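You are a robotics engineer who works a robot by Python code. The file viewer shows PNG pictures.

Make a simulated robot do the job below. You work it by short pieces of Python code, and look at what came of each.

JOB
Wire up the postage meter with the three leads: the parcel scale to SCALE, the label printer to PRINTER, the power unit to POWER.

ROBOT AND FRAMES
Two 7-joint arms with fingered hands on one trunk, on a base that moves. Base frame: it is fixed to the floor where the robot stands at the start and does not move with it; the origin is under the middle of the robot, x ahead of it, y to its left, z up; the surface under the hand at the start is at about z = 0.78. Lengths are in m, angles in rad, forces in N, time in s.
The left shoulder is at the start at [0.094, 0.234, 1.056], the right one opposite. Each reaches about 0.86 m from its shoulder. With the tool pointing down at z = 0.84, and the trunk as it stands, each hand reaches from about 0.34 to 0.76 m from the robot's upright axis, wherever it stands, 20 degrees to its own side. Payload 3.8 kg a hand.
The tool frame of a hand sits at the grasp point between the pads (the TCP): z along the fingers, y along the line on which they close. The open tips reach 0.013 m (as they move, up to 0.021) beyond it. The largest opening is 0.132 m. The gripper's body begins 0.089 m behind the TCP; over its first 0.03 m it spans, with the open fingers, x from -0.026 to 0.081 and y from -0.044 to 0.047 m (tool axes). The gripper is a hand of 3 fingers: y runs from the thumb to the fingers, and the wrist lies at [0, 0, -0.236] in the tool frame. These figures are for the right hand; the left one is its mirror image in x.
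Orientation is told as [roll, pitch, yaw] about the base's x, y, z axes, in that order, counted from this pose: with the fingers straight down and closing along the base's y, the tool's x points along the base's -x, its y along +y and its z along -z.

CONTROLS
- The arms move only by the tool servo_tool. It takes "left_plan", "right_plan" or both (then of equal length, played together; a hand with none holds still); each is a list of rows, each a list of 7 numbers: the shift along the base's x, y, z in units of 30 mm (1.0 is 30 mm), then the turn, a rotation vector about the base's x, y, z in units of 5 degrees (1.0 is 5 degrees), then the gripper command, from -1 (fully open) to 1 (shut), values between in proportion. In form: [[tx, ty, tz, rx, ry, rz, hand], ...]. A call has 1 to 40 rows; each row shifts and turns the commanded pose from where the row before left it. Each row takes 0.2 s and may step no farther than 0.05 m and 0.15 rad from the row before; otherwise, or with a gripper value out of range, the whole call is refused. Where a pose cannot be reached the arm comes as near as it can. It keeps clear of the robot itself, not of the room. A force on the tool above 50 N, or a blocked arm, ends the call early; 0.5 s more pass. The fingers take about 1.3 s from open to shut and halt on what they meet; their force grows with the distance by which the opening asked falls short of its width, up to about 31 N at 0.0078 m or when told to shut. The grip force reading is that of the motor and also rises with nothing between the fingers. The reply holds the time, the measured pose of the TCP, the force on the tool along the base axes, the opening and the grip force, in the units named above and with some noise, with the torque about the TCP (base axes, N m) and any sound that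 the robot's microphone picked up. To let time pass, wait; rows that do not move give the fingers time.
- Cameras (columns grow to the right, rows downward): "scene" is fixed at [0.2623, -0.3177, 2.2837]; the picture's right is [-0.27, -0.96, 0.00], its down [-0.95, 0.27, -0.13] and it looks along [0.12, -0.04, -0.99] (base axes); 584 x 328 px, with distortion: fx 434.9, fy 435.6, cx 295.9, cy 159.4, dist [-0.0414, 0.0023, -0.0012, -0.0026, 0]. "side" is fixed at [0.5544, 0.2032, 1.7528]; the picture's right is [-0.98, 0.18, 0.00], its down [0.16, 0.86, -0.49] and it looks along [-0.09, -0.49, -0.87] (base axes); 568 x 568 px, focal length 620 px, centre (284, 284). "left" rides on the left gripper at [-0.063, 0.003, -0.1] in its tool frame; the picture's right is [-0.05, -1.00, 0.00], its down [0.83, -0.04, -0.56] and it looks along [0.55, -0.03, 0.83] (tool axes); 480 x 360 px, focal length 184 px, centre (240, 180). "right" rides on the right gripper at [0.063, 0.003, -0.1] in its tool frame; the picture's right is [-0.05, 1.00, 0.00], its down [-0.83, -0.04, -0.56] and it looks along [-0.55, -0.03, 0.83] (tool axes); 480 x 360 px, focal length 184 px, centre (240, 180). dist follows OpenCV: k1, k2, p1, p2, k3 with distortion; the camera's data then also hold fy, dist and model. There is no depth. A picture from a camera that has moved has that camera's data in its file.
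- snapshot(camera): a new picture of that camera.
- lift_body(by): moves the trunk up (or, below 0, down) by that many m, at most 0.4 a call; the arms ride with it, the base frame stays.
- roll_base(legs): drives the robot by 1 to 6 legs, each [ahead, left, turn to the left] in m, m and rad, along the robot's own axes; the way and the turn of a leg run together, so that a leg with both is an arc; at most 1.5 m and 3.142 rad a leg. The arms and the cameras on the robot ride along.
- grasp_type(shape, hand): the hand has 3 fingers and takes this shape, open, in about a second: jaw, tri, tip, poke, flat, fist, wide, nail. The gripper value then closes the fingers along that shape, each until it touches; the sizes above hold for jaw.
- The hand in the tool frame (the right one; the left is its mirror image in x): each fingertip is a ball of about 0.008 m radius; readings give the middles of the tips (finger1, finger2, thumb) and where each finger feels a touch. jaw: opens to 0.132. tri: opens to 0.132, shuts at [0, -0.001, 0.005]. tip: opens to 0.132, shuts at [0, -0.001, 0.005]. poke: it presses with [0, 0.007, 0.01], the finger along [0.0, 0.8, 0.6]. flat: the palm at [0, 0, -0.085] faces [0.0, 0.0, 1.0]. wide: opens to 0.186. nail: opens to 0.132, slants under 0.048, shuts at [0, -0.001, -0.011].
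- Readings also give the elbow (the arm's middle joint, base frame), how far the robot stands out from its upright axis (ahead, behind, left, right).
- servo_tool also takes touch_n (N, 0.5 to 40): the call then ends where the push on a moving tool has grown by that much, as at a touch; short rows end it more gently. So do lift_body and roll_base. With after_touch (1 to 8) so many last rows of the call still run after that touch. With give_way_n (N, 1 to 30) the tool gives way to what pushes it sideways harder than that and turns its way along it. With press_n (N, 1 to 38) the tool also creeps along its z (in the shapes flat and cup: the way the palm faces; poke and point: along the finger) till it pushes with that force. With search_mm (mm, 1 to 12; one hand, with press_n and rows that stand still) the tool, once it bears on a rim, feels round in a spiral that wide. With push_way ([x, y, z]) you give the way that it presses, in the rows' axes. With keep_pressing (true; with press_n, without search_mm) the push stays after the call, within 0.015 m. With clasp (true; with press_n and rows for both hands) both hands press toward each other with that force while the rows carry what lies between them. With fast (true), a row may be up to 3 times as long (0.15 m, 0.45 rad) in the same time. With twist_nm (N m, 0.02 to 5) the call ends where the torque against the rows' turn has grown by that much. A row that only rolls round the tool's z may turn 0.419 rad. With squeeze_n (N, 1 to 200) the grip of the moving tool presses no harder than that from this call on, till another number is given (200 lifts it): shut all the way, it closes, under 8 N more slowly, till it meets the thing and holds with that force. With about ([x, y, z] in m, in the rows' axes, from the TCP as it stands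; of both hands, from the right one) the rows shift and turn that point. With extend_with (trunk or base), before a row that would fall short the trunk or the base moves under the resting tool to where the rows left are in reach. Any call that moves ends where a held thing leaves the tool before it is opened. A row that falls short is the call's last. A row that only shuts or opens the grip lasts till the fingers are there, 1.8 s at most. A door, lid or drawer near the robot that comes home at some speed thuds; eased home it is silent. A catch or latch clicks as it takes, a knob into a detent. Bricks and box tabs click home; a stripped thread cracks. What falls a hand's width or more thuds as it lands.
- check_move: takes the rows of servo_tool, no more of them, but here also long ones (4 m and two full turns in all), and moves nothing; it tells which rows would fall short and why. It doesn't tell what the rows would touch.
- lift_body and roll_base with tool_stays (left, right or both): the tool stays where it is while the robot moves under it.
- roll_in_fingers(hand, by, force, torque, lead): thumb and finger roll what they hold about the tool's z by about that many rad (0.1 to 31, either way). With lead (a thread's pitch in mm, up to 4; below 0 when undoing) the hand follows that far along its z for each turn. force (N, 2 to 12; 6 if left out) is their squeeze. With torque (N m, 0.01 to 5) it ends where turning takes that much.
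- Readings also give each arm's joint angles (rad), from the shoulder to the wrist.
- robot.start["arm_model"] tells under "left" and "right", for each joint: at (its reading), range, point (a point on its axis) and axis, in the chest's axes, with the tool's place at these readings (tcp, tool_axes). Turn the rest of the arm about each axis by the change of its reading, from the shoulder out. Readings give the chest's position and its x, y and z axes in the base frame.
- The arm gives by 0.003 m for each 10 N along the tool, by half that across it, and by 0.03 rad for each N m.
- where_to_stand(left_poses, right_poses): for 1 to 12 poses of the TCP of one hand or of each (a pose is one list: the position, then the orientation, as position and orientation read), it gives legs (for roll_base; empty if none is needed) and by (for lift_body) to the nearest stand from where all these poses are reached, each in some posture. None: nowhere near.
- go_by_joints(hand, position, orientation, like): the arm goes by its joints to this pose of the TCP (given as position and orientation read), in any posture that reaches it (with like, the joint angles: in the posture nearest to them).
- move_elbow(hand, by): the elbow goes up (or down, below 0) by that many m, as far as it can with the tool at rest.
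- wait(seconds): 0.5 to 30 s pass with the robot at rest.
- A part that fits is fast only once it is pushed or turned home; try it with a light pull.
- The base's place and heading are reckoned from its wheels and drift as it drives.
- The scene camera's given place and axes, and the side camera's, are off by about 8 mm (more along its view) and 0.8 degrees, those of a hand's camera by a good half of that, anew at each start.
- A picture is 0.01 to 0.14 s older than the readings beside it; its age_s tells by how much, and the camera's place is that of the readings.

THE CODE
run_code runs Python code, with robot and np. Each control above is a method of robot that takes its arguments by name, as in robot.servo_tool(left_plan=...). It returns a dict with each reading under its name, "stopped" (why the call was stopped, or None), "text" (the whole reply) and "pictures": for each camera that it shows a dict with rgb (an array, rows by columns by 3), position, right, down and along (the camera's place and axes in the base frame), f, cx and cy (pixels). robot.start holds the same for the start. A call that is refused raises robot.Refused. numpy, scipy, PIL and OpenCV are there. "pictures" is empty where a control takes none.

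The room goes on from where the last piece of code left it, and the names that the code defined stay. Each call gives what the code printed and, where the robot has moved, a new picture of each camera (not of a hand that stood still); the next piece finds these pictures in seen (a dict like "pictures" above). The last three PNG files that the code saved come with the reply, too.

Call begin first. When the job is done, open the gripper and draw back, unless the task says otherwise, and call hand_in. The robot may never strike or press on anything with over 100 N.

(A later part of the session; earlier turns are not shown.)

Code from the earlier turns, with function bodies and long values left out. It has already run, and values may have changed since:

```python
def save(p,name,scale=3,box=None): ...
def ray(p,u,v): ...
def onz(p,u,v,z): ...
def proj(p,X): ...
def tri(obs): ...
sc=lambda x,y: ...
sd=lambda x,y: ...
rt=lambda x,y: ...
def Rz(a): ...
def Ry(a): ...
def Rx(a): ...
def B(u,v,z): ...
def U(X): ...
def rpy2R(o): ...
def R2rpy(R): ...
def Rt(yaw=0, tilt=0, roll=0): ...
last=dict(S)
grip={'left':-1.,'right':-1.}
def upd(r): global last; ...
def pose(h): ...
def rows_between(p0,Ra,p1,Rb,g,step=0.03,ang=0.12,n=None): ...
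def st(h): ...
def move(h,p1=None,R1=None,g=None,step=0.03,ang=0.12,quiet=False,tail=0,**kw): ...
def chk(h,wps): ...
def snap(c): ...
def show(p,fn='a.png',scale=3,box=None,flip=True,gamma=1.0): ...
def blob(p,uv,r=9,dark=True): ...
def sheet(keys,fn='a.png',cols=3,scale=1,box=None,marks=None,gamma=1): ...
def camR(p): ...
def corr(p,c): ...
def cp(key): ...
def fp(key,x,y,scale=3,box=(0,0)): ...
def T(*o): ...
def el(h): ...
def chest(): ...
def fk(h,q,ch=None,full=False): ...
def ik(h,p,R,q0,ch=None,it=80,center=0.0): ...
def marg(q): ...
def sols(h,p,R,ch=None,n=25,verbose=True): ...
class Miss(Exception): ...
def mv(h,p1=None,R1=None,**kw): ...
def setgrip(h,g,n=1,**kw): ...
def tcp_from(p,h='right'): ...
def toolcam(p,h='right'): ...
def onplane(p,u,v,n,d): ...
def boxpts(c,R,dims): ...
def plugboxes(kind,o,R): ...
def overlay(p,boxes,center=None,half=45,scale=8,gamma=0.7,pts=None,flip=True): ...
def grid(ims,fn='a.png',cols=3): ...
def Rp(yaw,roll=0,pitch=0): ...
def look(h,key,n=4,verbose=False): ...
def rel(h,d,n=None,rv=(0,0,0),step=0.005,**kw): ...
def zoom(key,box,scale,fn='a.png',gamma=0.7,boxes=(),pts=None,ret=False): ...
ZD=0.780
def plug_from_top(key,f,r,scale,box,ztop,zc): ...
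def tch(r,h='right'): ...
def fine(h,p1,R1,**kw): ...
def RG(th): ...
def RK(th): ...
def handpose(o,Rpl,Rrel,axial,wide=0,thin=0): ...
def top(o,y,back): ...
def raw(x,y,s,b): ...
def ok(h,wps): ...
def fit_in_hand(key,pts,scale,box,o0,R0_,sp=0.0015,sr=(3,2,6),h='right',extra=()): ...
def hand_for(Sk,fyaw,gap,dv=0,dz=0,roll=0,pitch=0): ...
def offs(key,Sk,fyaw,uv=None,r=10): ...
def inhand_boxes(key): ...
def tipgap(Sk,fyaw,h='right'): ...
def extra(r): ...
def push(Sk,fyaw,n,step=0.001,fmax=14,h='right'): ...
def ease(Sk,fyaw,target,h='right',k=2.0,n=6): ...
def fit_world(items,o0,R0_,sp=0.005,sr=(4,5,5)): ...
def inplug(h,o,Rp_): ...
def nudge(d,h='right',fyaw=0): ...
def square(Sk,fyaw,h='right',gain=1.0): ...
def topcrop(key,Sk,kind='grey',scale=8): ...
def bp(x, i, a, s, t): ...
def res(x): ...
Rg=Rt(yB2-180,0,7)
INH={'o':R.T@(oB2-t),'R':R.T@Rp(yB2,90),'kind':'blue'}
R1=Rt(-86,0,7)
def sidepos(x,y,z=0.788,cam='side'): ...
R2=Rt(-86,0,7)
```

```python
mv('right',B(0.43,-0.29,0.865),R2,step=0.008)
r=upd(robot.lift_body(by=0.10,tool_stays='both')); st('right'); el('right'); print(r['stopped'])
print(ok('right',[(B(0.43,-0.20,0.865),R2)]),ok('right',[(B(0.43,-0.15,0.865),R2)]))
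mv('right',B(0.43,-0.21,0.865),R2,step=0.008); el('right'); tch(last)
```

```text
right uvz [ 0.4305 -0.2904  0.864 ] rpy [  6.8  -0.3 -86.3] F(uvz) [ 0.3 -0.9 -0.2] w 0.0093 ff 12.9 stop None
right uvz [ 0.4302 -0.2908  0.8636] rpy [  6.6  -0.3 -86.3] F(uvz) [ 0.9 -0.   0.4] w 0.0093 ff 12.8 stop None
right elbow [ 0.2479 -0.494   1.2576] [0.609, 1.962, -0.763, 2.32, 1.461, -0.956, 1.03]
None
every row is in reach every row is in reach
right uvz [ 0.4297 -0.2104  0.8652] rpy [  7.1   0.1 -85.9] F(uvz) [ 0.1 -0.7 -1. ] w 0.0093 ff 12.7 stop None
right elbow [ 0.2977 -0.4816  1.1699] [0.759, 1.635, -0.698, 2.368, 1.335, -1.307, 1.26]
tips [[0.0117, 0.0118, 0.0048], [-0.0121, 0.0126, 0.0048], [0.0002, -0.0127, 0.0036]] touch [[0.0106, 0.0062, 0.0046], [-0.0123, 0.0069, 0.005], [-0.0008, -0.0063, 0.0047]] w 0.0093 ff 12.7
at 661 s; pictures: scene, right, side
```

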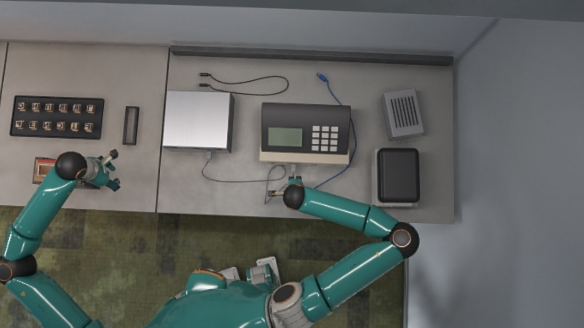

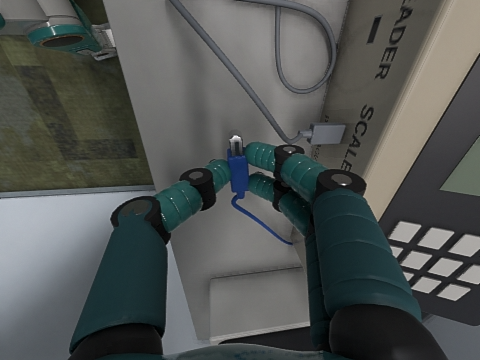

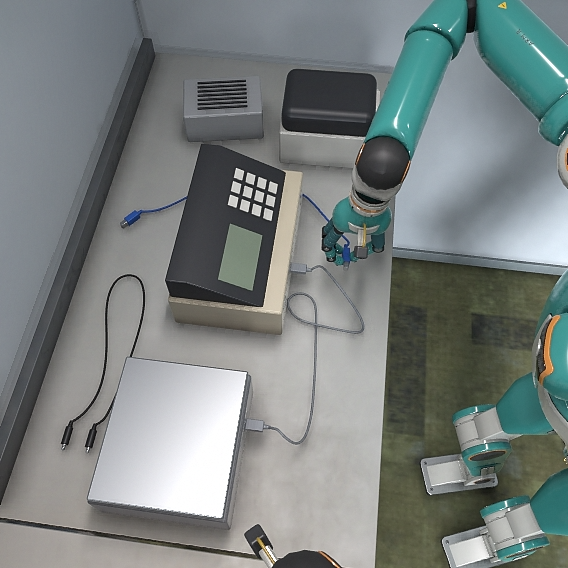

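```python
r=move('right',B(0.43,-0.14,0.865),R2,step=0.005,touch_n=3); el('right'); tch(last)
```

```text
right uvz [ 0.4309 -0.1384  0.8657] rpy [  7.1   0.1 -85.9] F(uvz) [ 0.6 -0.2 -0.4] w 0.0093 ff 12.7 stop None
right elbow [ 0.3481 -0.4332  1.1094] [0.955, 1.342, -0.792, 2.339, 1.258, -1.543, 1.426]
tips [[0.0117, 0.0118, 0.0048], [-0.012, 0.0124, 0.0049], [0.0002, -0.0127, 0.0036]] touch [[0.0102, 0.0062, 0.0056], [-0.012, 0.0072, 0.0056], [0.0004, -0.0052, 0.0043]] w 0.0093 ff 12.7
at 664 s; pictures: scene, right, side
```

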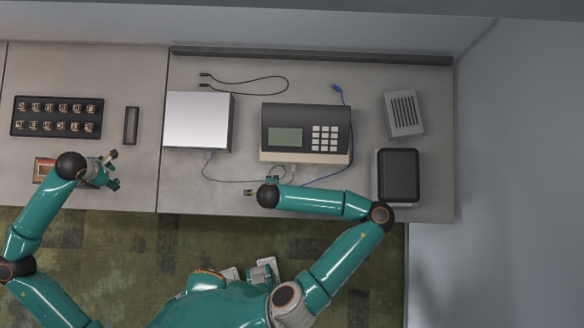

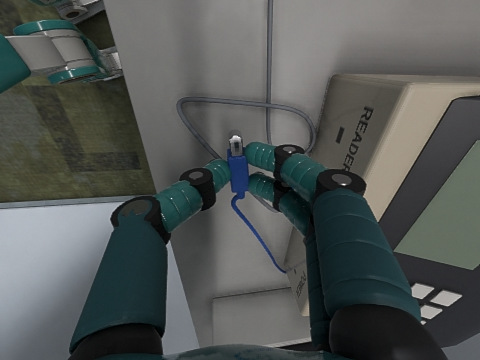

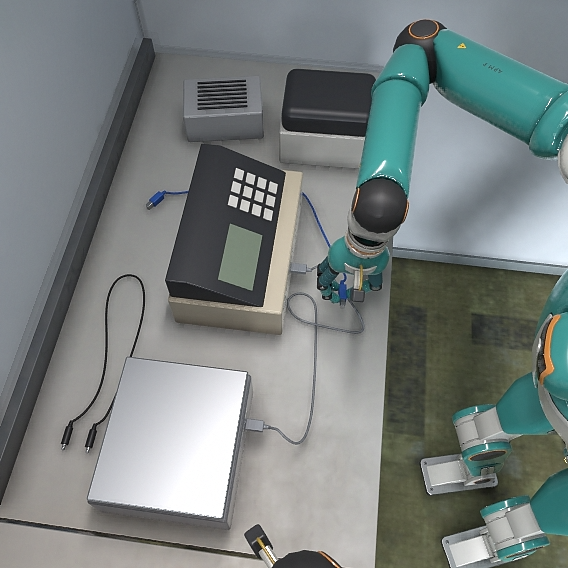

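```python
r=move('right',B(0.43,-0.122,0.865),R2,step=0.005,touch_n=3)
mv('right',B(0.43,-0.25,0.865),R2,step=0.012)
mv('right',B(0.43,-0.30,0.83),R2,step=0.010)
el('right')
print(ok('right',[(B(0.43,-0.30,0.795),R2)]))
tch(last)
```

```text
right uvz [ 0.4286 -0.1222  0.8664] rpy [  7.   -0.4 -86.1] F(uvz) [ 0.3 -0.9  0.4] w 0.009 ff 13.0 stop None
right uvz [ 0.4301 -0.2483  0.864 ] rpy [  7.2   0.3 -85.9] F(uvz) [-0.4  0.5 -1.2] w 0.009 ff 12.9 stop None
right uvz [ 0.4309 -0.3016  0.8308] rpy [  7.   -0.1 -86. ] F(uvz) [-0.7 -0.   0.3] w 0.009 ff 12.9 stop None
right elbow [ 0.2524 -0.4948  1.2371] [0.532, 1.899, -0.792, 2.274, 1.351, -0.901, 1.038]
every row is in reach
tips [[0.0117, 0.0118, 0.0048], [-0.0118, 0.0123, 0.0047], [0.0002, -0.0127, 0.0036]] touch [[0.0108, 0.0058, 0.0052], [-0.0123, 0.0067, 0.0053], [0.0002, -0.0072, 0.0045]] w 0.009 ff 12.9
at 673 s; pictures: scene, right, side
```

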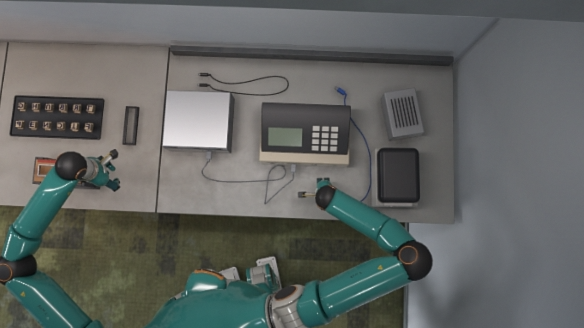

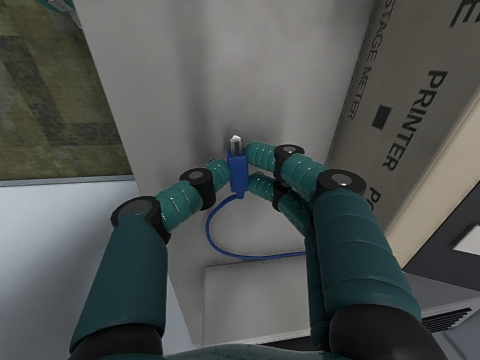

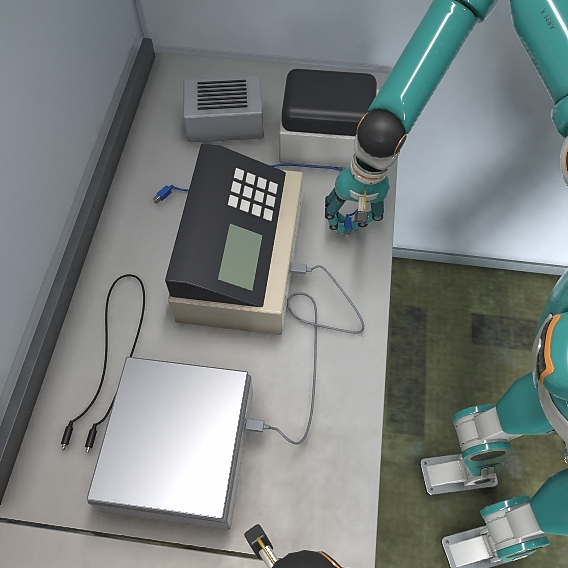

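```python
R3=Rt(-86,0,3)
mv('right',B(0.43,-0.30,0.805),R3,step=0.006)
r=move('right',B(0.43,-0.30,0.792),R3,step=0.002,touch_n=1.5); tch(r)
t,R=pose('right'); print('plug z',(t+R@INH['o'])[2])
setgrip('right',0.68,3); st('right')
rel('right',[0,0,0.04],step=0.006)
look('right','b7',2)
oA=t+R@INH['o']; yA=94
zoom('b7',(160,120,320,290),6,'a.png',boxes=plugboxes('blue',oA,Rp(yA,90)))
```

```text
right uvz [ 0.4311 -0.2996  0.8026] rpy [  2.6   0.2 -86. ] F(uvz) [-0.2  0.2  0.7] w 0.009 ff 12.8 stop None
right uvz [ 0.4294 -0.3001  0.7961] rpy [  2.8   0.1 -85.9] F(uvz) [-0.1 -0.6  1.1] w 0.009 ff 13.3 stop stopped in row 6 (right hand): the force on the tool changed by as much as was asked; the commanded pose now lies on the row's line, as far along as the tool got
  OFF by 0.0042 0.005
tips [[0.0117, 0.0118, 0.0048], [-0.0118, 0.0123, 0.0047], [0.0002, -0.0127, 0.0036]] touch [[0.0113, 0.0055, 0.0051], [-0.0117, 0.0067, 0.0049], [0.0004, -0.0063, 0.0043]] w 0.009 ff 13.3
plug z 0.7879612167719064
right uvz [ 0.4294 -0.3     0.7958] rpy [  2.6   0.1 -85.9] F(uvz) [-0.2  0.7  0.5] w 0.0216 ff 0.1 stop None
at 681 s; pictures: scene, right, side, a.png
```

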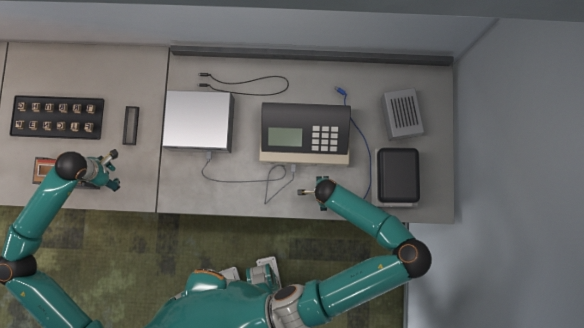

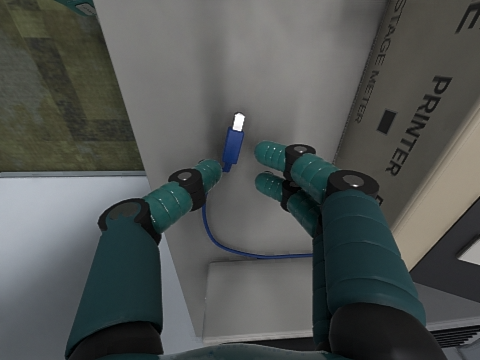

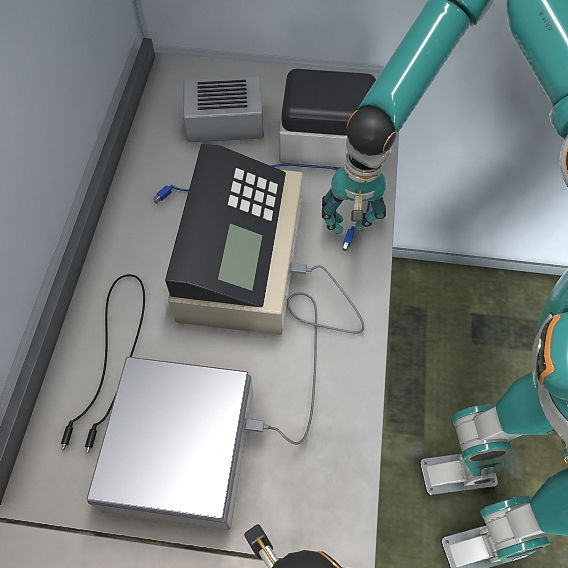

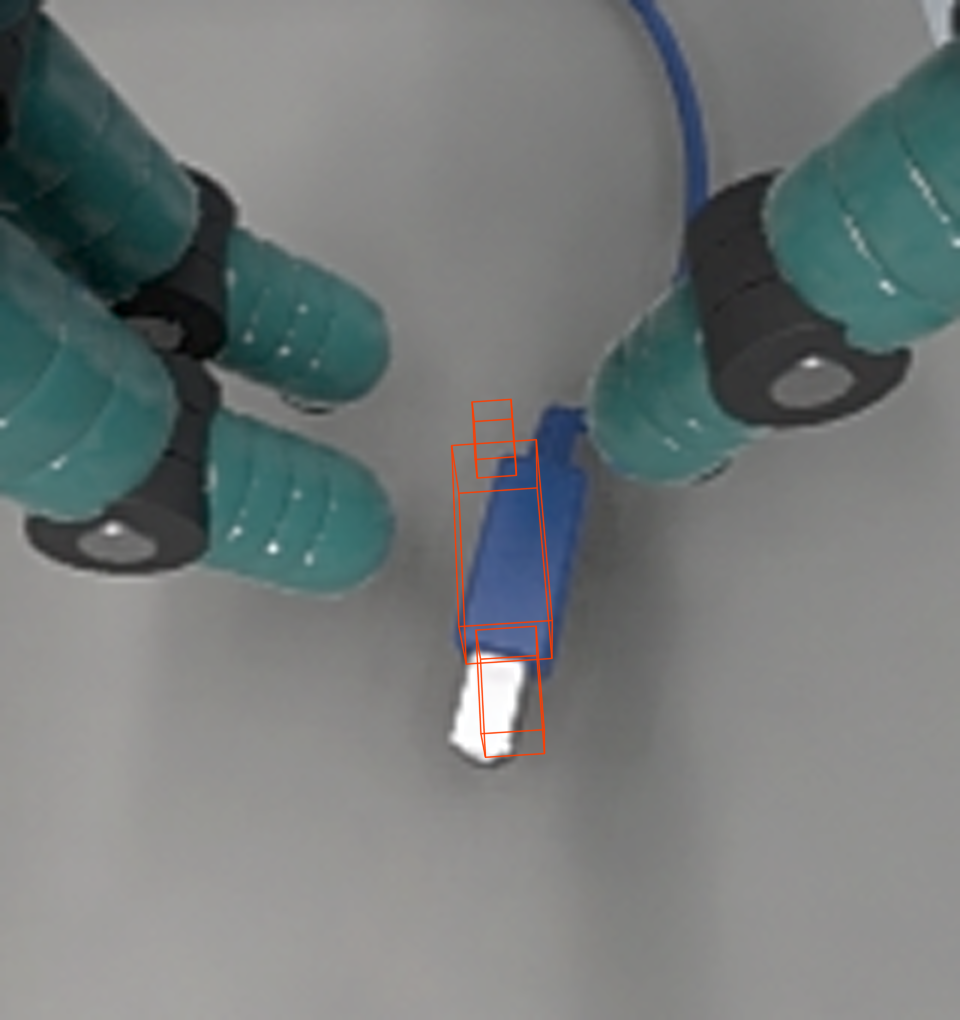

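```python
print(sidepos(165,193),sidepos(156,202),sidepos(341,91,cam='scene'))
mv('right',B(0.44,-0.32,0.92),Rt(-86,0,3),step=0.02)
mv('right',B(0.52,-0.33,0.99),Rt(-86,0,3),step=0.02)
mv('right',B(0.62,-0.33,0.99),Rt(-95,0,3),step=0.02); el('right')
r=upd(robot.lift_body(by=-0.10,tool_stays='both')); st('right'); el('right'); print(r['stopped'])
for y in (-125,-110):
    print(y,ok('right',[(B(0.72,-0.34,0.97),Rt(y,0,3)),(B(0.78,-0.345,0.92),Rt(y,0,3)),(B(0.785,-0.345,0.796),Rt(y,0,3))]))
```

```text
[ 0.7945 -0.3506  0.788 ] [ 0.8068 -0.3269  0.788 ] [ 0.7921 -0.3647  0.788 ]
right uvz [ 0.4414 -0.3201  0.9208] rpy [  3.4  -0.4 -86. ] F(uvz) [-0.2  0.   0.5] w 0.0208 ff 0.0 stop None
right uvz [ 0.5182 -0.3291  0.9904] rpy [  2.6   0.3 -86.1] F(uvz) [-0.  -0.9 -0.9] w 0.0208 ff 0.2 stop None
right uvz [ 0.6193 -0.3283  0.9897] rpy [  3.   -0.5 -94.6] F(uvz) [0.1 0.7 1.4] w 0.0208 ff 0.0 stop None
right elbow [ 0.3412 -0.4485  1.1667] [1.079, 1.491, -0.565, 1.435, 1.527, -1.73, 0.607]
right uvz [ 0.6192 -0.3301  0.9896] rpy [  3.2  -0.3 -94.8] F(uvz) [-0.4 -0.5 -0.5] w 0.0208 ff 0.0 stop None
right elbow [ 0.3608 -0.4444  1.1009] [1.4, 1.682, -0.428, 1.463, 1.634, -1.957, 0.62]
None
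-125 right hand would fall short: row 5, 6, 7, 8 (row 5: the arm is stretched; short by 0.017 m and 0.0 rad; the last pose is in reach with the trunk moved by -0.05 m; with extend_with the robot looks for a place from which the rows are in reach)
-110 right hand would fall short: row 5 (row 5: the arm is stretched; short by 0.017 m and 0.0 rad; the last pose is in reach with the trunk moved by -0.05 m; with extend_with the robot looks for a place from which the rows are in reach)
at 688 s; pictures: scene, right, side
```

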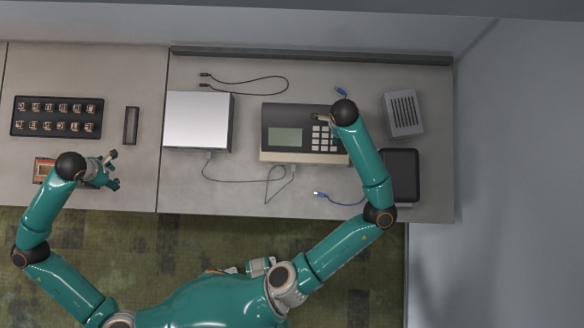

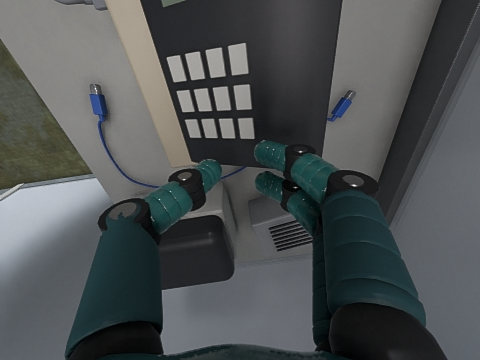

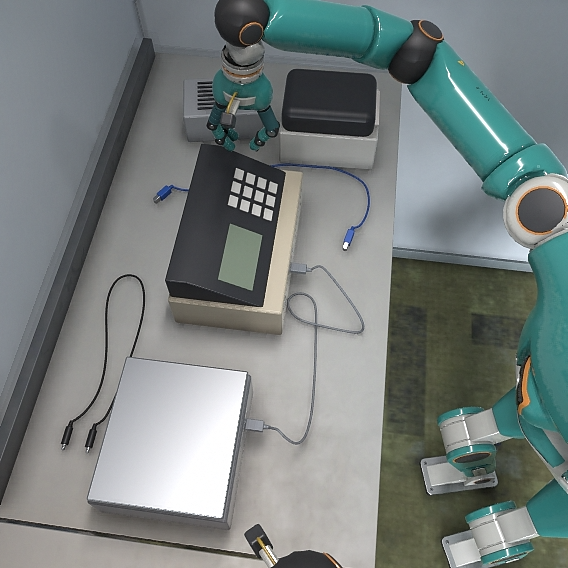

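```python
for ro in (5,7,9):
    Rx_=Rt(-118,0,ro)
    print(ro,ok('right',[(B(0.72,-0.34,0.97),Rt(-110,0,12)),(B(0.77,-0.345,0.93),Rt(-118,0,12)),(B(0.788,-0.35,0.86),Rt(-118,0,10)),(B(0.792,-0.352,0.796),Rx_)]))
```

```text
5 right hand would fall short: row 9 (row 9: the arm is stretched; short by 0.019 m and 0.035 rad; the last pose is in reach with the trunk moved by -0.05 m; with extend_with the robot looks for a place from which the rows are in reach)
7 every row is in reach
9 every row is in reach
at 688 s; pictures: scene, side
```

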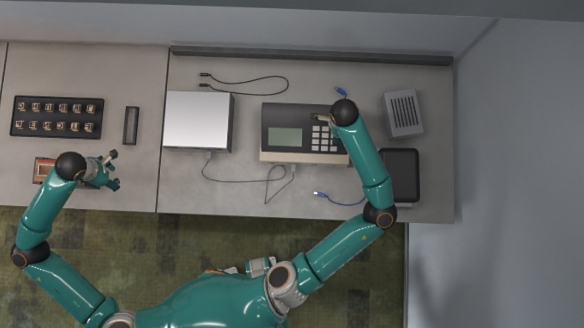

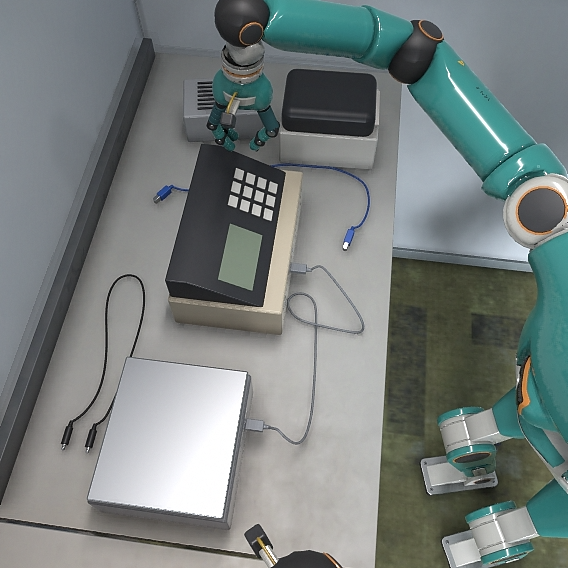

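```python
grip['right']=0.55
mv('right',B(0.72,-0.34,0.975),Rt(-110,0,12),step=0.02)
mv('right',B(0.775,-0.345,0.945),Rt(-118,0,12),step=0.015)
mv('right',B(0.792,-0.35,0.88),Rt(-118,0,10),step=0.012)
r=move('right',B(0.793,-0.352,0.84),Rt(-118,0,8),step=0.008,touch_n=4); el('right')
look('right','b8',3)
zoom('b8',(160,120,320,290),6,'a.png')
```

```text
right uvz [ 0.7206 -0.3398  0.9743] rpy [  11.9   -0.1 -109.9] F(uvz) [ 0.4 -0.4  0.3] w 0.0287 ff 0.1 stop None
right uvz [ 0.7757 -0.3448  0.9458] rpy [  11.9    0.1 -118.1] F(uvz) [-0.7 -0.2 -0.5] w 0.0287 ff 0.1 stop None
right uvz [ 0.7926 -0.3495  0.8786] rpy [  10.     0.1 -118.1] F(uvz) [ 0.2 -0.3 -1. ] w 0.0287 ff 0.1 stop None
right uvz [ 0.7906 -0.3522  0.8409] rpy [   8.4   -0.2 -117.9] F(uvz) [ 0.8 -0.1 -0.3] w 0.0287 ff 0.0 stop None
right elbow [ 0.4645 -0.307   1.045 ] [1.709, 1.119, -0.651, 0.45, 1.058, -1.581, 0.464]
at 696 s; pictures: scene, right, side, a.png
```

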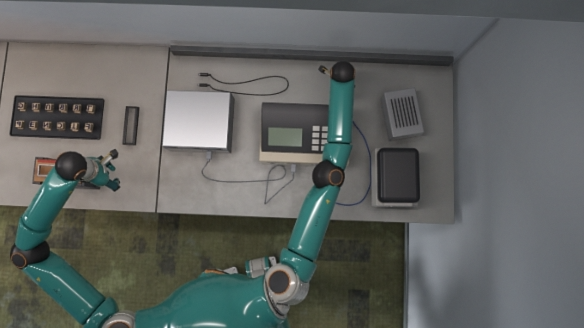

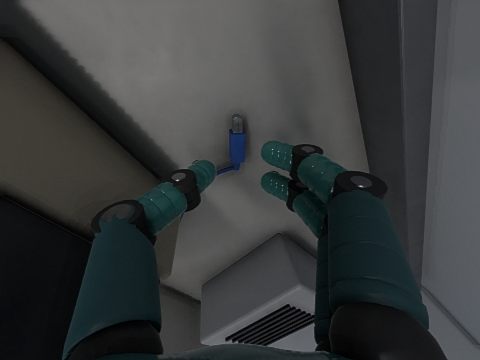

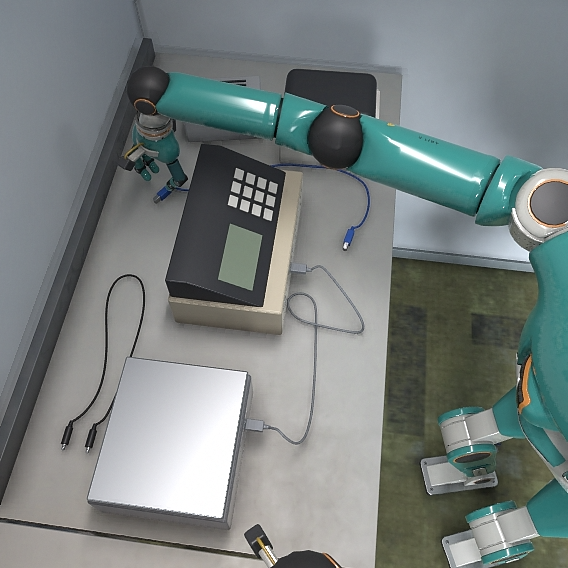

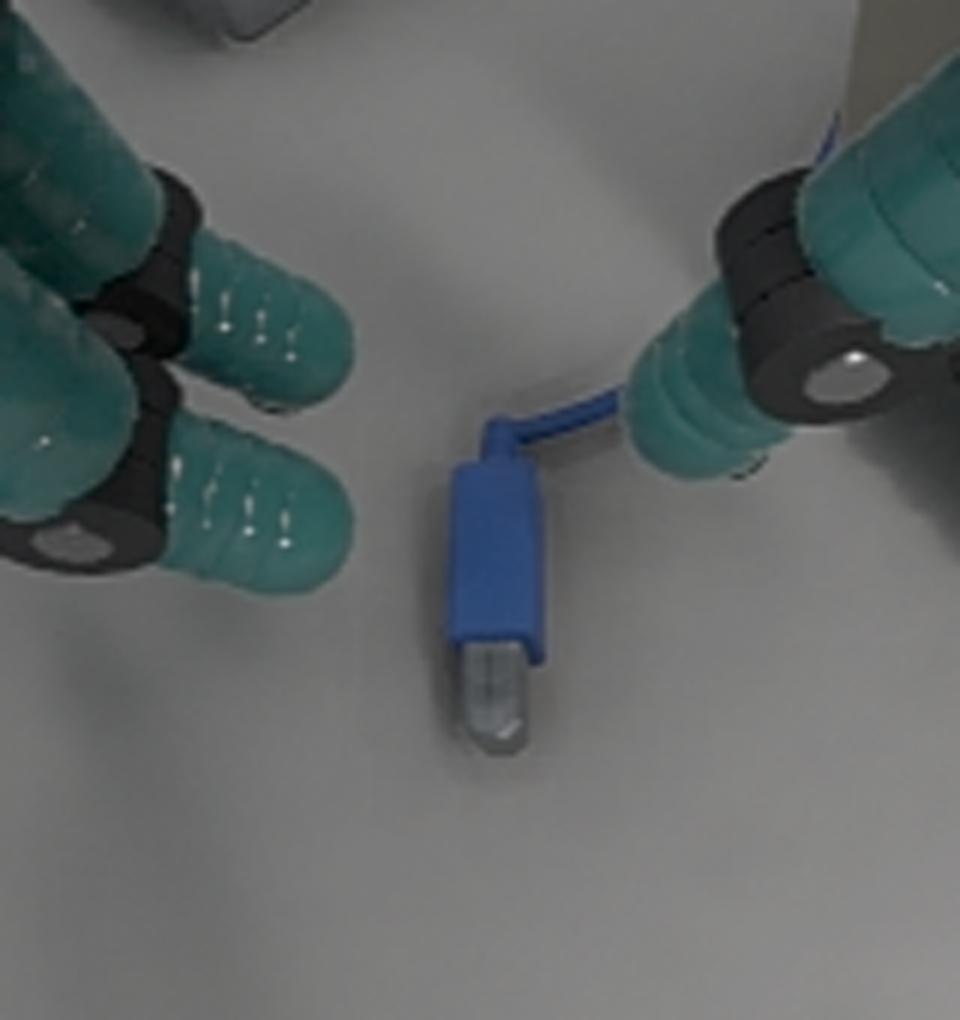

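```python
oB1,yB1=plug_from_top('b8',(492,632),(492,462),6,(160,120),ZD+0.0155,ZD+0.0078)
Rg=Rt(yB1-180,0,7.5)
pg=oB1+Rp(yB1)@np.array([-0.0136,0,0]); pg[2]=0.7958
pg=pg-Rg[:,2]*0.005*np.array([1,1,0]); print(U(pg))
print(ok('right',[(pg,Rg)]))
grip['right']=0.62
mv('right',pg+[0,0,0.02],Rg,step=0.006)
look('right','b9',2)
bx=plugboxes('blue',oB1,Rp(yB1,90))
zoom('b9',(160,120,320,290),6,'a.png',boxes=bx)
print(inplug('right',oB1,Rp(yB1)))
```

```text
front [ 0.8018 -0.346   0.7955] rear [ 0.7882 -0.3685  0.7955] len 0.0263 yaw 58.9
[ 0.7942 -0.3573  0.7958]
right hand would fall short: row 1 (row 1: the arm is stretched; short by 0.01 m and 0.017 rad; the last pose is in reach with the trunk moved by -0.05 m; with extend_with the robot looks for a place from which the rows are in reach)
right uvz [ 0.7932 -0.3583  0.8167] rpy [   7.6    0.4 -121.3] F(uvz) [-1.   0.2 -0.6] w 0.0253 ff 0.0 stop None
[array([ -2. , -19.5,  25.7]), array([-26. , -19.6,  25.3]), array([-14.3,  22.1,  20.5])]
at 701 s; pictures: scene, right, side, a.png
```

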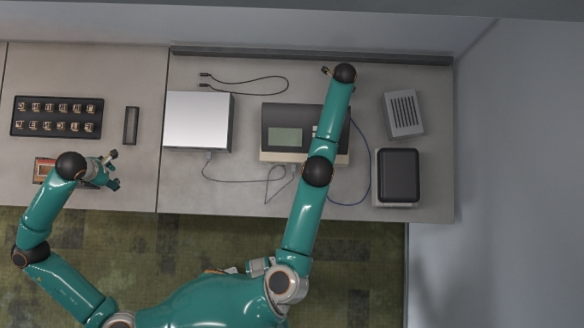

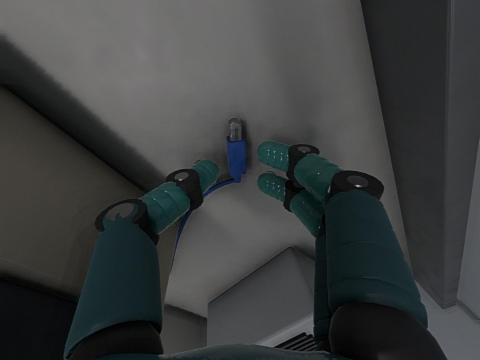

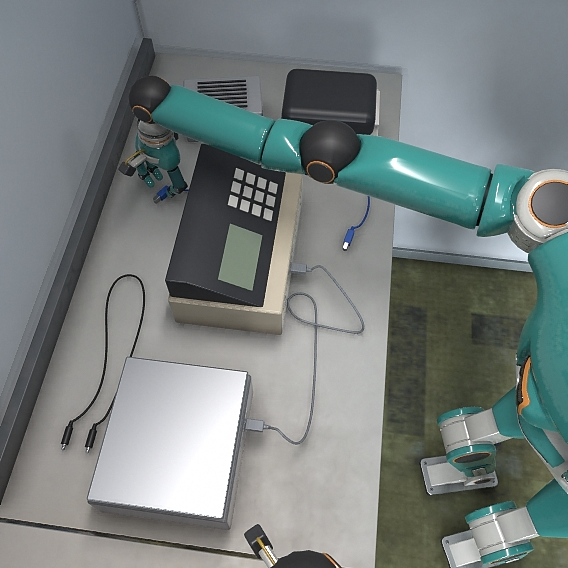

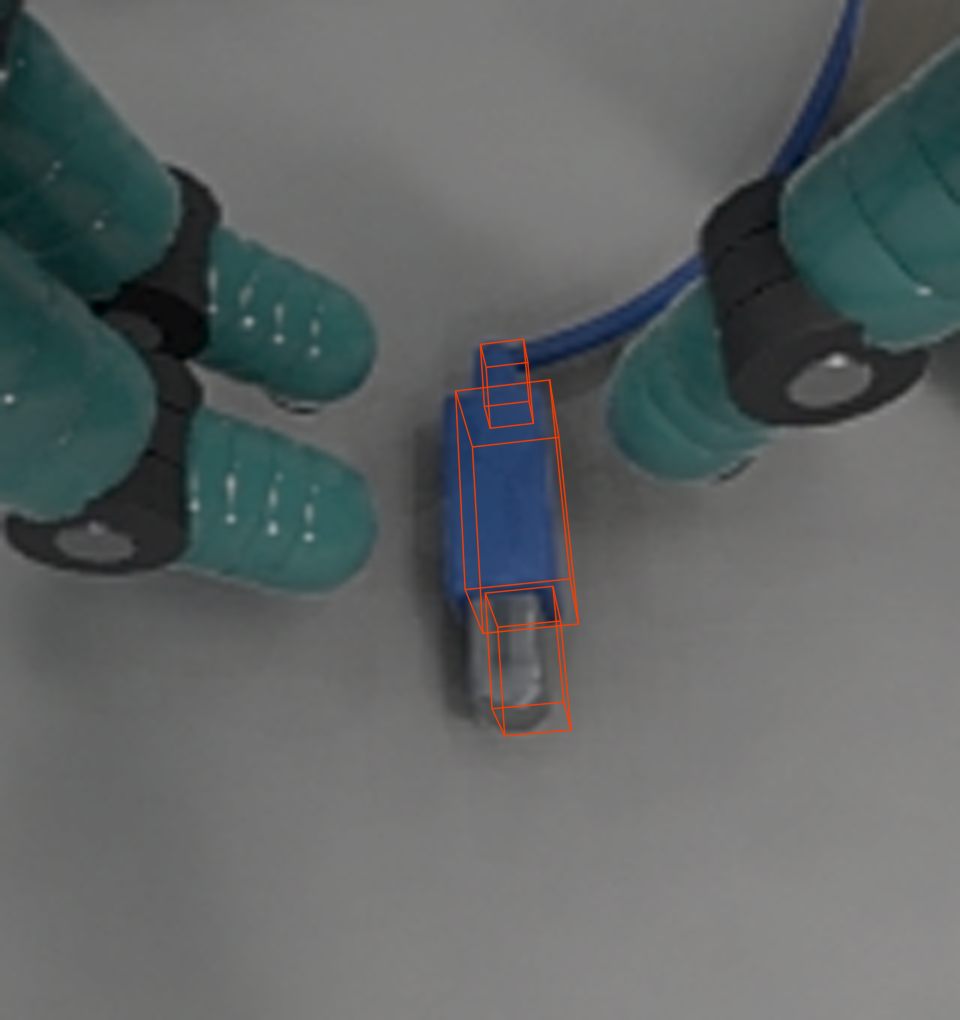

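```python
r=upd(robot.lift_body(by=-0.03,tool_stays='both')); st('right'); el('right'); print(r['stopped'])
res=ok('right',[(pg,Rg)]); print(res)
if 'every' in res:
    r=move('right',pg+[0,0,0.0005],Rg,step=0.004,touch_n=3); tch(r)
    print(inplug('right',oB1,Rp(yB1)))
    look('right','b10',1)
    zoom('b10',(160,120,320,290),6,'a.png',boxes=bx)
```

```text
right uvz [ 0.7932 -0.3581  0.8166] rpy [   7.6    0.4 -121.3] F(uvz) [ 0.  -0.4 -0.1] w 0.0253 ff 0.0 stop None
right elbow [ 0.4778 -0.2705  1.0461] [1.766, 0.937, 0.431, 0.206, -0.056, -1.55, 0.3]
None
every row is in reach
right uvz [ 0.7921 -0.3562  0.7975] rpy [   7.6    0.2 -120.8] F(uvz) [1.  0.2 0.9] w 0.0258 ff 0.1 stop stopped in row 6 (right hand): the force on the tool changed by as much as was asked; the commanded pose now lies on the row's line, as far along as the tool got
tips [[0.0125, 0.0198, 0.0052], [-0.0115, 0.0199, 0.0054], [0.0, -0.0221, 0.0047]] touch [None, None, [-0.0021, -0.024, 0.0138]] w 0.0258 ff 0.1
[array([ -1.1, -17.3,   7.2]), array([-25.1, -17.5,   6.9]), array([-13.8,  24.3,   2.1])]
at 704 s; pictures: scene, right, side, a.png
```

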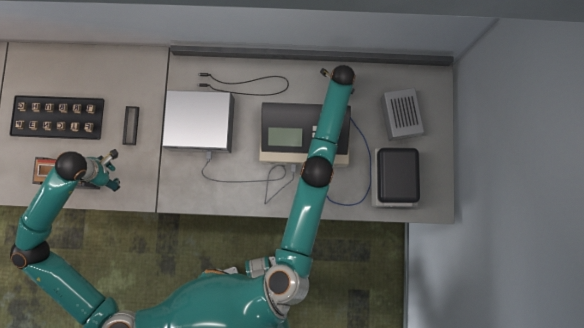

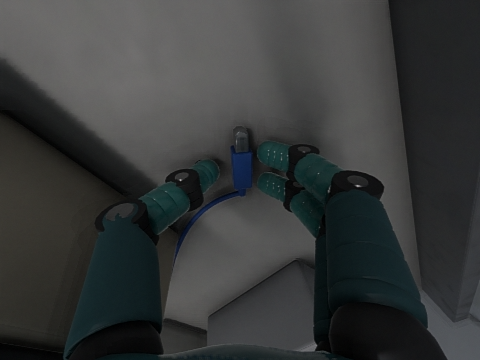

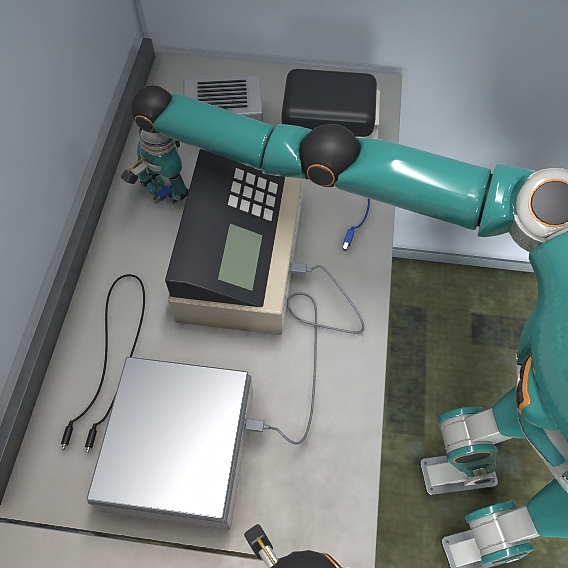

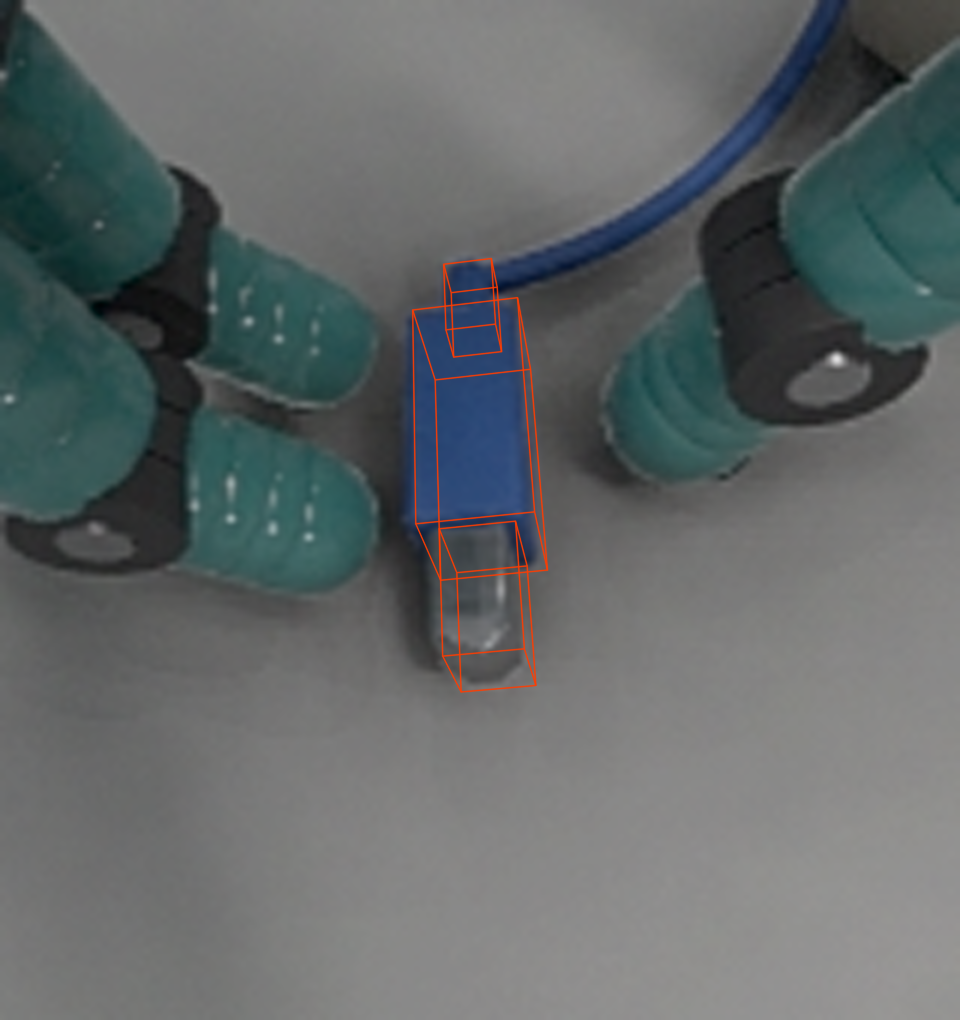

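```python
r=setgrip('right',0.78,3,squeeze_n=8); st('right'); tch(r)
r=rel('right',[0,0,-0.0015],step=0.001,touch_n=2)
r=setgrip('right',1.0,3,squeeze_n=8); st('right'); tch(r)
r=setgrip('right',1.0,3,squeeze_n=13); st('right'); tch(r)
look('right','b11',2)
zoom('b11',(160,120,320,290),6,'a.png')
```

```text
right uvz [ 0.7924 -0.3564  0.7973] rpy [   7.6    0.2 -120.8] F(uvz) [ 0.3 -0.4 -0.1] w 0.0154 ff 0.0 stop None
tips [[0.0123, 0.0144, 0.0052], [-0.012, 0.0158, 0.0055], [0.0005, -0.0159, 0.0043]] touch None w 0.0154 ff 0.0
right uvz [ 0.7932 -0.3572  0.7963] rpy [   7.6    0.2 -120.8] F(uvz) [ 0.5 -0.7  0.3] w 0.0118 ff 8.3 stop None
tips [[0.0113, 0.0122, 0.0048], [-0.012, 0.0129, 0.0046], [-0.0006, -0.0129, 0.0031]] touch [[0.0111, 0.0062, 0.0039], [-0.0115, 0.0067, 0.0044], [-0.0001, -0.0068, 0.004]] w 0.0118 ff 8.3
right uvz [ 0.7933 -0.3571  0.7963] rpy [   7.6    0.2 -120.8] F(uvz) [-0.4 -0.  -0.1] w 0.0108 ff 12.7 stop None
tips [[0.0113, 0.0122, 0.0048], [-0.0122, 0.012, 0.0054], [-0.0006, -0.0129, 0.0031]] touch [[0.0107, 0.0059, 0.0041], [-0.0117, 0.007, 0.0043], [-0.0004, -0.0075, 0.0034]] w 0.0108 ff 12.7
at 708 s; pictures: scene, right, side, a.png
```

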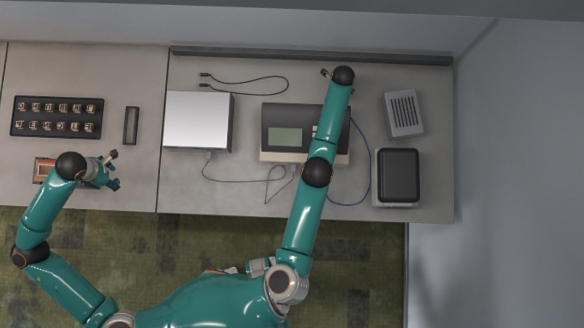

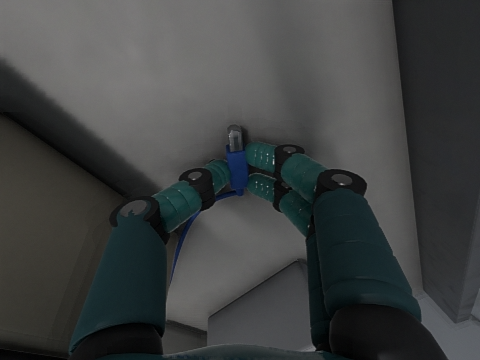

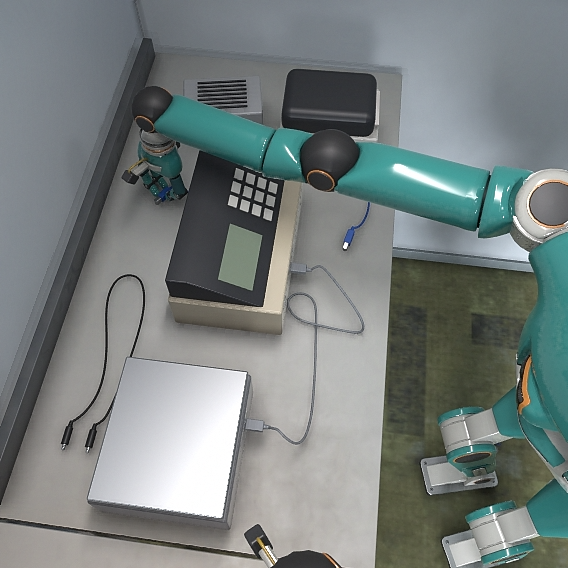

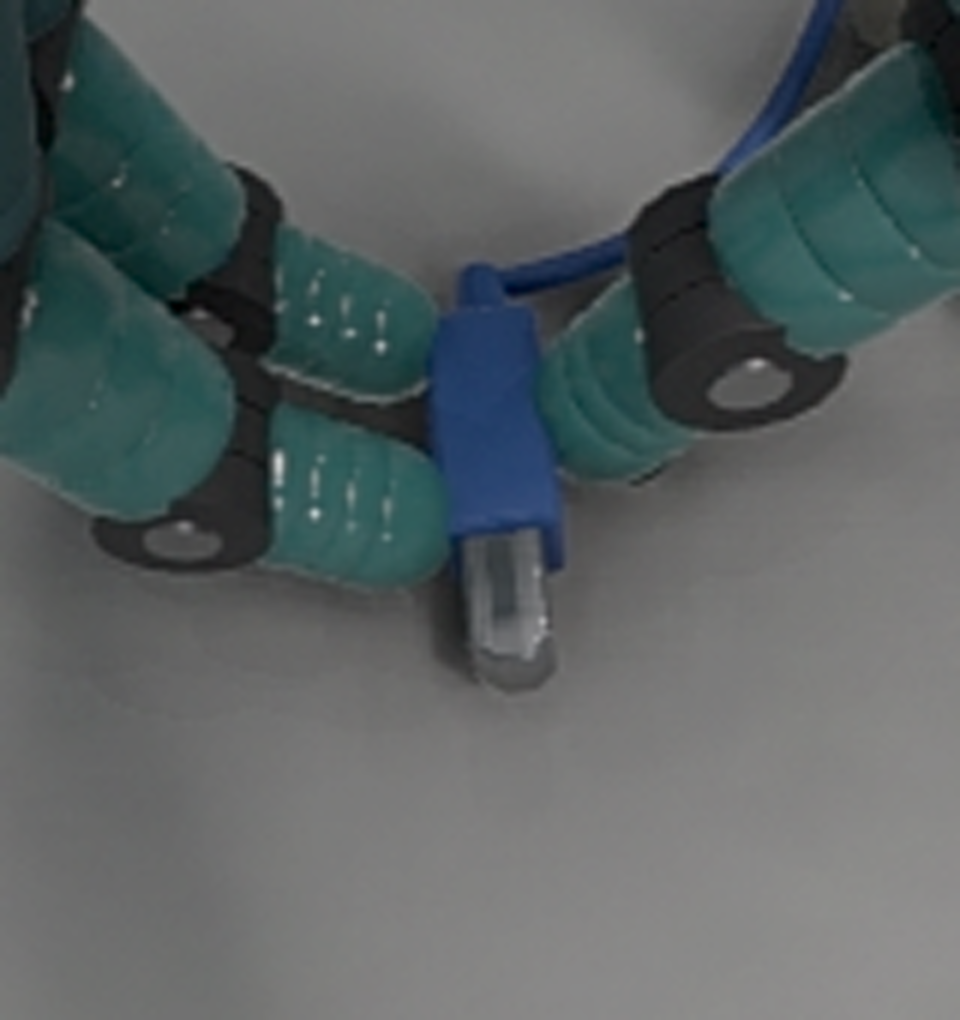

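```python
t,R=pose('right')
oB1,yB1=plug_from_top('b11',(502,522),(483,307),6,(160,120),ZD+0.0155,ZD+0.0078)
INH={'o':R.T@(oB1-t),'R':R.T@Rp(yB1,90),'kind':'blue'}; print(INH)
rel('right',[-0.002,0,0.03],step=0.006); st('right'); tch(last)
mv('right',B(0.785,-0.36,0.88),Rt(-118,0,9),step=0.012)
mv('right',B(0.765,-0.39,0.945),Rt(-112,0,10),step=0.015)
mv('right',B(0.70,-0.42,0.97),Rt(-100,0,7),step=0.015)
mv('right',B(0.62,-0.42,0.975),Rt(-90,0,5),step=0.015); tch(last); el('right')
r=upd(robot.lift_body(by=0.13,tool_stays='both')); st('right'); el('right'); print(r['stopped'])
for y,pp in ((-90,(0.41,0.03)),(-70,(0.41,0.03)),(-50,(0.41,0.03)),(-70,(0.44,0.17))):
    print(y,pp,ok('right',[(B(0.48,-0.40,0.97),Rt(-86,0,3)),(B(0.42,-0.25,0.92),Rt(-80,0,3)),(B(*pp,0.87),Rt(y,0,3)),(B(*pp,0.795),Rt(y,0,3))]))
```

```text
front [ 0.801  -0.3442  0.7955] rear [ 0.7877 -0.3674  0.7955] len 0.0268 yaw 60.3
{'o': array([ 0.0157, -0.0008,  0.0078]), 'R': array([[ 0.9998,  0.0024,  0.0207],
       [-0.0208,  0.1327,  0.9909],
       [-0.0004, -0.9912,  0.1327]]), 'kind': 'blue'}
right uvz [ 0.7901 -0.3585  0.8259] rpy [   7.6    0.3 -120.8] F(uvz) [-0.2  0.3  0.1] w 0.0108 ff 12.5 stop None
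tips [[0.0113, 0.0122, 0.0048], [-0.0122, 0.012, 0.0054], [-0.0006, -0.0129, 0.0031]] touch [[0.0106, 0.0057, 0.0042], [-0.0125, 0.0074, 0.0044], [-0.0008, -0.0077, 0.0039]] w 0.0108 ff 12.5
right uvz [ 0.786  -0.3605  0.879 ] rpy [   9.    -0.1 -118.1] F(uvz) [-0.6 -0.6  0.2] w 0.0108 ff 12.6 stop None
right uvz [ 0.7646 -0.3873  0.9472] rpy [   9.9   -0.1 -112.1] F(uvz) [-0.8 -0.2  0. ] w 0.0108 ff 13.6 stop None
  OFF by 0.0035 0.004
right uvz [ 0.7018 -0.4212  0.9686] rpy [  7.3   0.3 -99.9] F(uvz) [-0.  -0.2 -1. ] w 0.0109 ff 12.8 stop None
right uvz [ 0.6197 -0.4183  0.9739] rpy [  5.   -0.4 -90.1] F(uvz) [0.3 0.4 0. ] w 0.0109 ff 13.3 stop None
tips [[0.0113, 0.0122, 0.0048], [-0.0122, 0.012, 0.0054], [-0.0006, -0.0129, 0.0031]] touch [[0.0108, 0.0062, 0.0037], [-0.0115, 0.0079, 0.0036], [0.0002, -0.0061, 0.0041]] w 0.0109 ff 13.3
right elbow [ 0.4855 -0.1733  1.0827] [2.053, 0.616, 1.384, 1.391, -1.436, -1.983, -1.208]
right uvz [ 0.6187 -0.4205  0.9718] rpy [  4.8  -0.3 -90.2] F(uvz) [-0.1  0.3 -0.7] w 0.0109 ff 13.1 stop None
right elbow [ 0.4213 -0.184   1.17  ] [1.576, 0.422, 1.698, 1.243, -1.351, -1.665, -1.016]
None
-90 (0.41, 0.03) right hand would fall short: row 10, 11, 12, 13, 14, 15 (row 10: joint 2, 3 at its end (1 is at the shoulder); short by 0.024 m and 0.017 rad; another posture of the arm reaches the last pose; with extend_with the robot looks for a place from which the rows are in reach)
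-70 (0.41, 0.03) right hand would fall short: row 10, 11, 12, 13, 14, 15 (row 10: joint 2, 3 at its end (1 is at the shoulder); short by 0.021 m and 0.017 rad; another posture of the arm reaches the last pose; with extend_with the robot looks for a place from which the rows are in reach)
-50 (0.41, 0.03) right hand would fall short: row 10, 11, 12, 13, 14, 15 (row 10: joint 2, 3 at its end (1 is at the shoulder); short by 0.018 m and 0.035 rad; another posture of the arm reaches the last pose; with extend_with the robot looks for a place from which the rows are in reach)
-70 (0.44, 0.17) right hand would fall short: row 10, 11, 12, 13, 14, 15, 16, 17, 18 (row 10: joint 2, 3 at its end (1 is at the shoulder); short by 0.011 m and 0.0 rad; another posture of the arm reaches the last pose; with extend_with the robot looks for a place from which the rows are in reach)
at 719 s; pictures: scene, right, side
```

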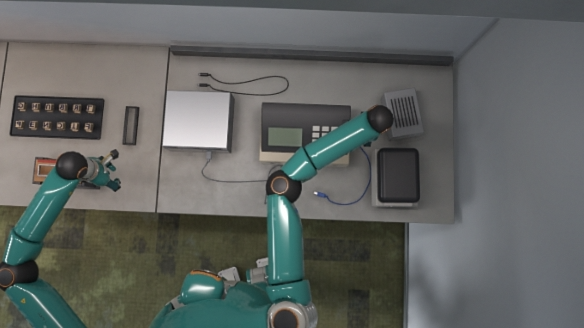

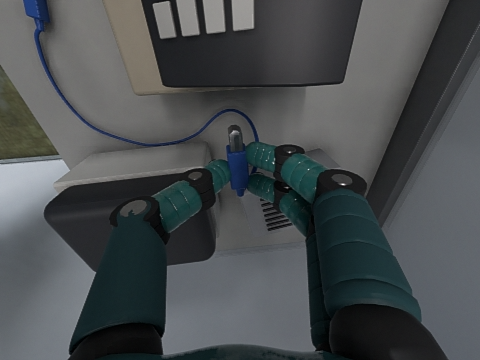

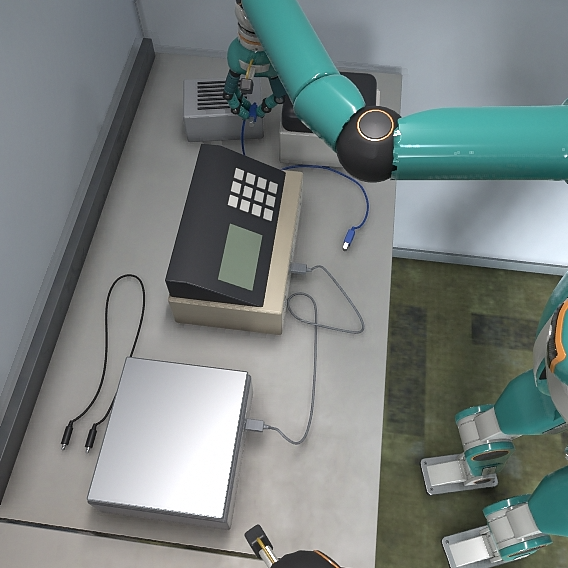

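```python
def selfmotion(h,sign,n=60,ds=0.1,p=None,R=None,q=None,ch=None):
    q=np.array(last[h+'_joint angles'],float) if q is None else np.array(q,float)
    if p is None: p,R=fk(h,q,ch)
    out=[]; prev=None
    for i in range(n):
        X,Rr,pts,axs=fk(h,q,ch,True)
        J=np.vstack([np.cross(axs,X-pts).T,0.3*axs.T]); nv=np.linalg.svd(J)[2][-1]
        if prev is None: nv=nv*np.sign(nv[2])*sign
        elif nv@prev<0: nv=-nv
        prev=nv; q2,e,pts=ik(h,p,R,q+ds*nv,ch)
        if e>0.002 or marg(q2).min()<0.005: out.append((q2,pts,False)); break
        q=q2; out.append((q,pts,True))
    return out
sm=selfmotion('right',-1)
for q,pts,o in sm[::3]+sm[-1:]: print(q.round(2),U(pts[3]).round(3),o)
```

```text
[ 1.54  0.42  1.64  1.24 -1.29 -1.71 -1.  ] [ 0.42  -0.186  1.159] True
[ 1.42  0.42  1.48  1.24 -1.12 -1.83 -0.96] [ 0.416 -0.198  1.127] True
[ 1.31  0.44  1.32  1.24 -0.93 -1.94 -0.89] [ 0.41  -0.216  1.099] True
[ 1.24  0.46  1.21  1.24 -0.8  -2.   -0.83] [ 0.404 -0.23   1.084] False
at 719 s; pictures: none, as the robot has not moved
```

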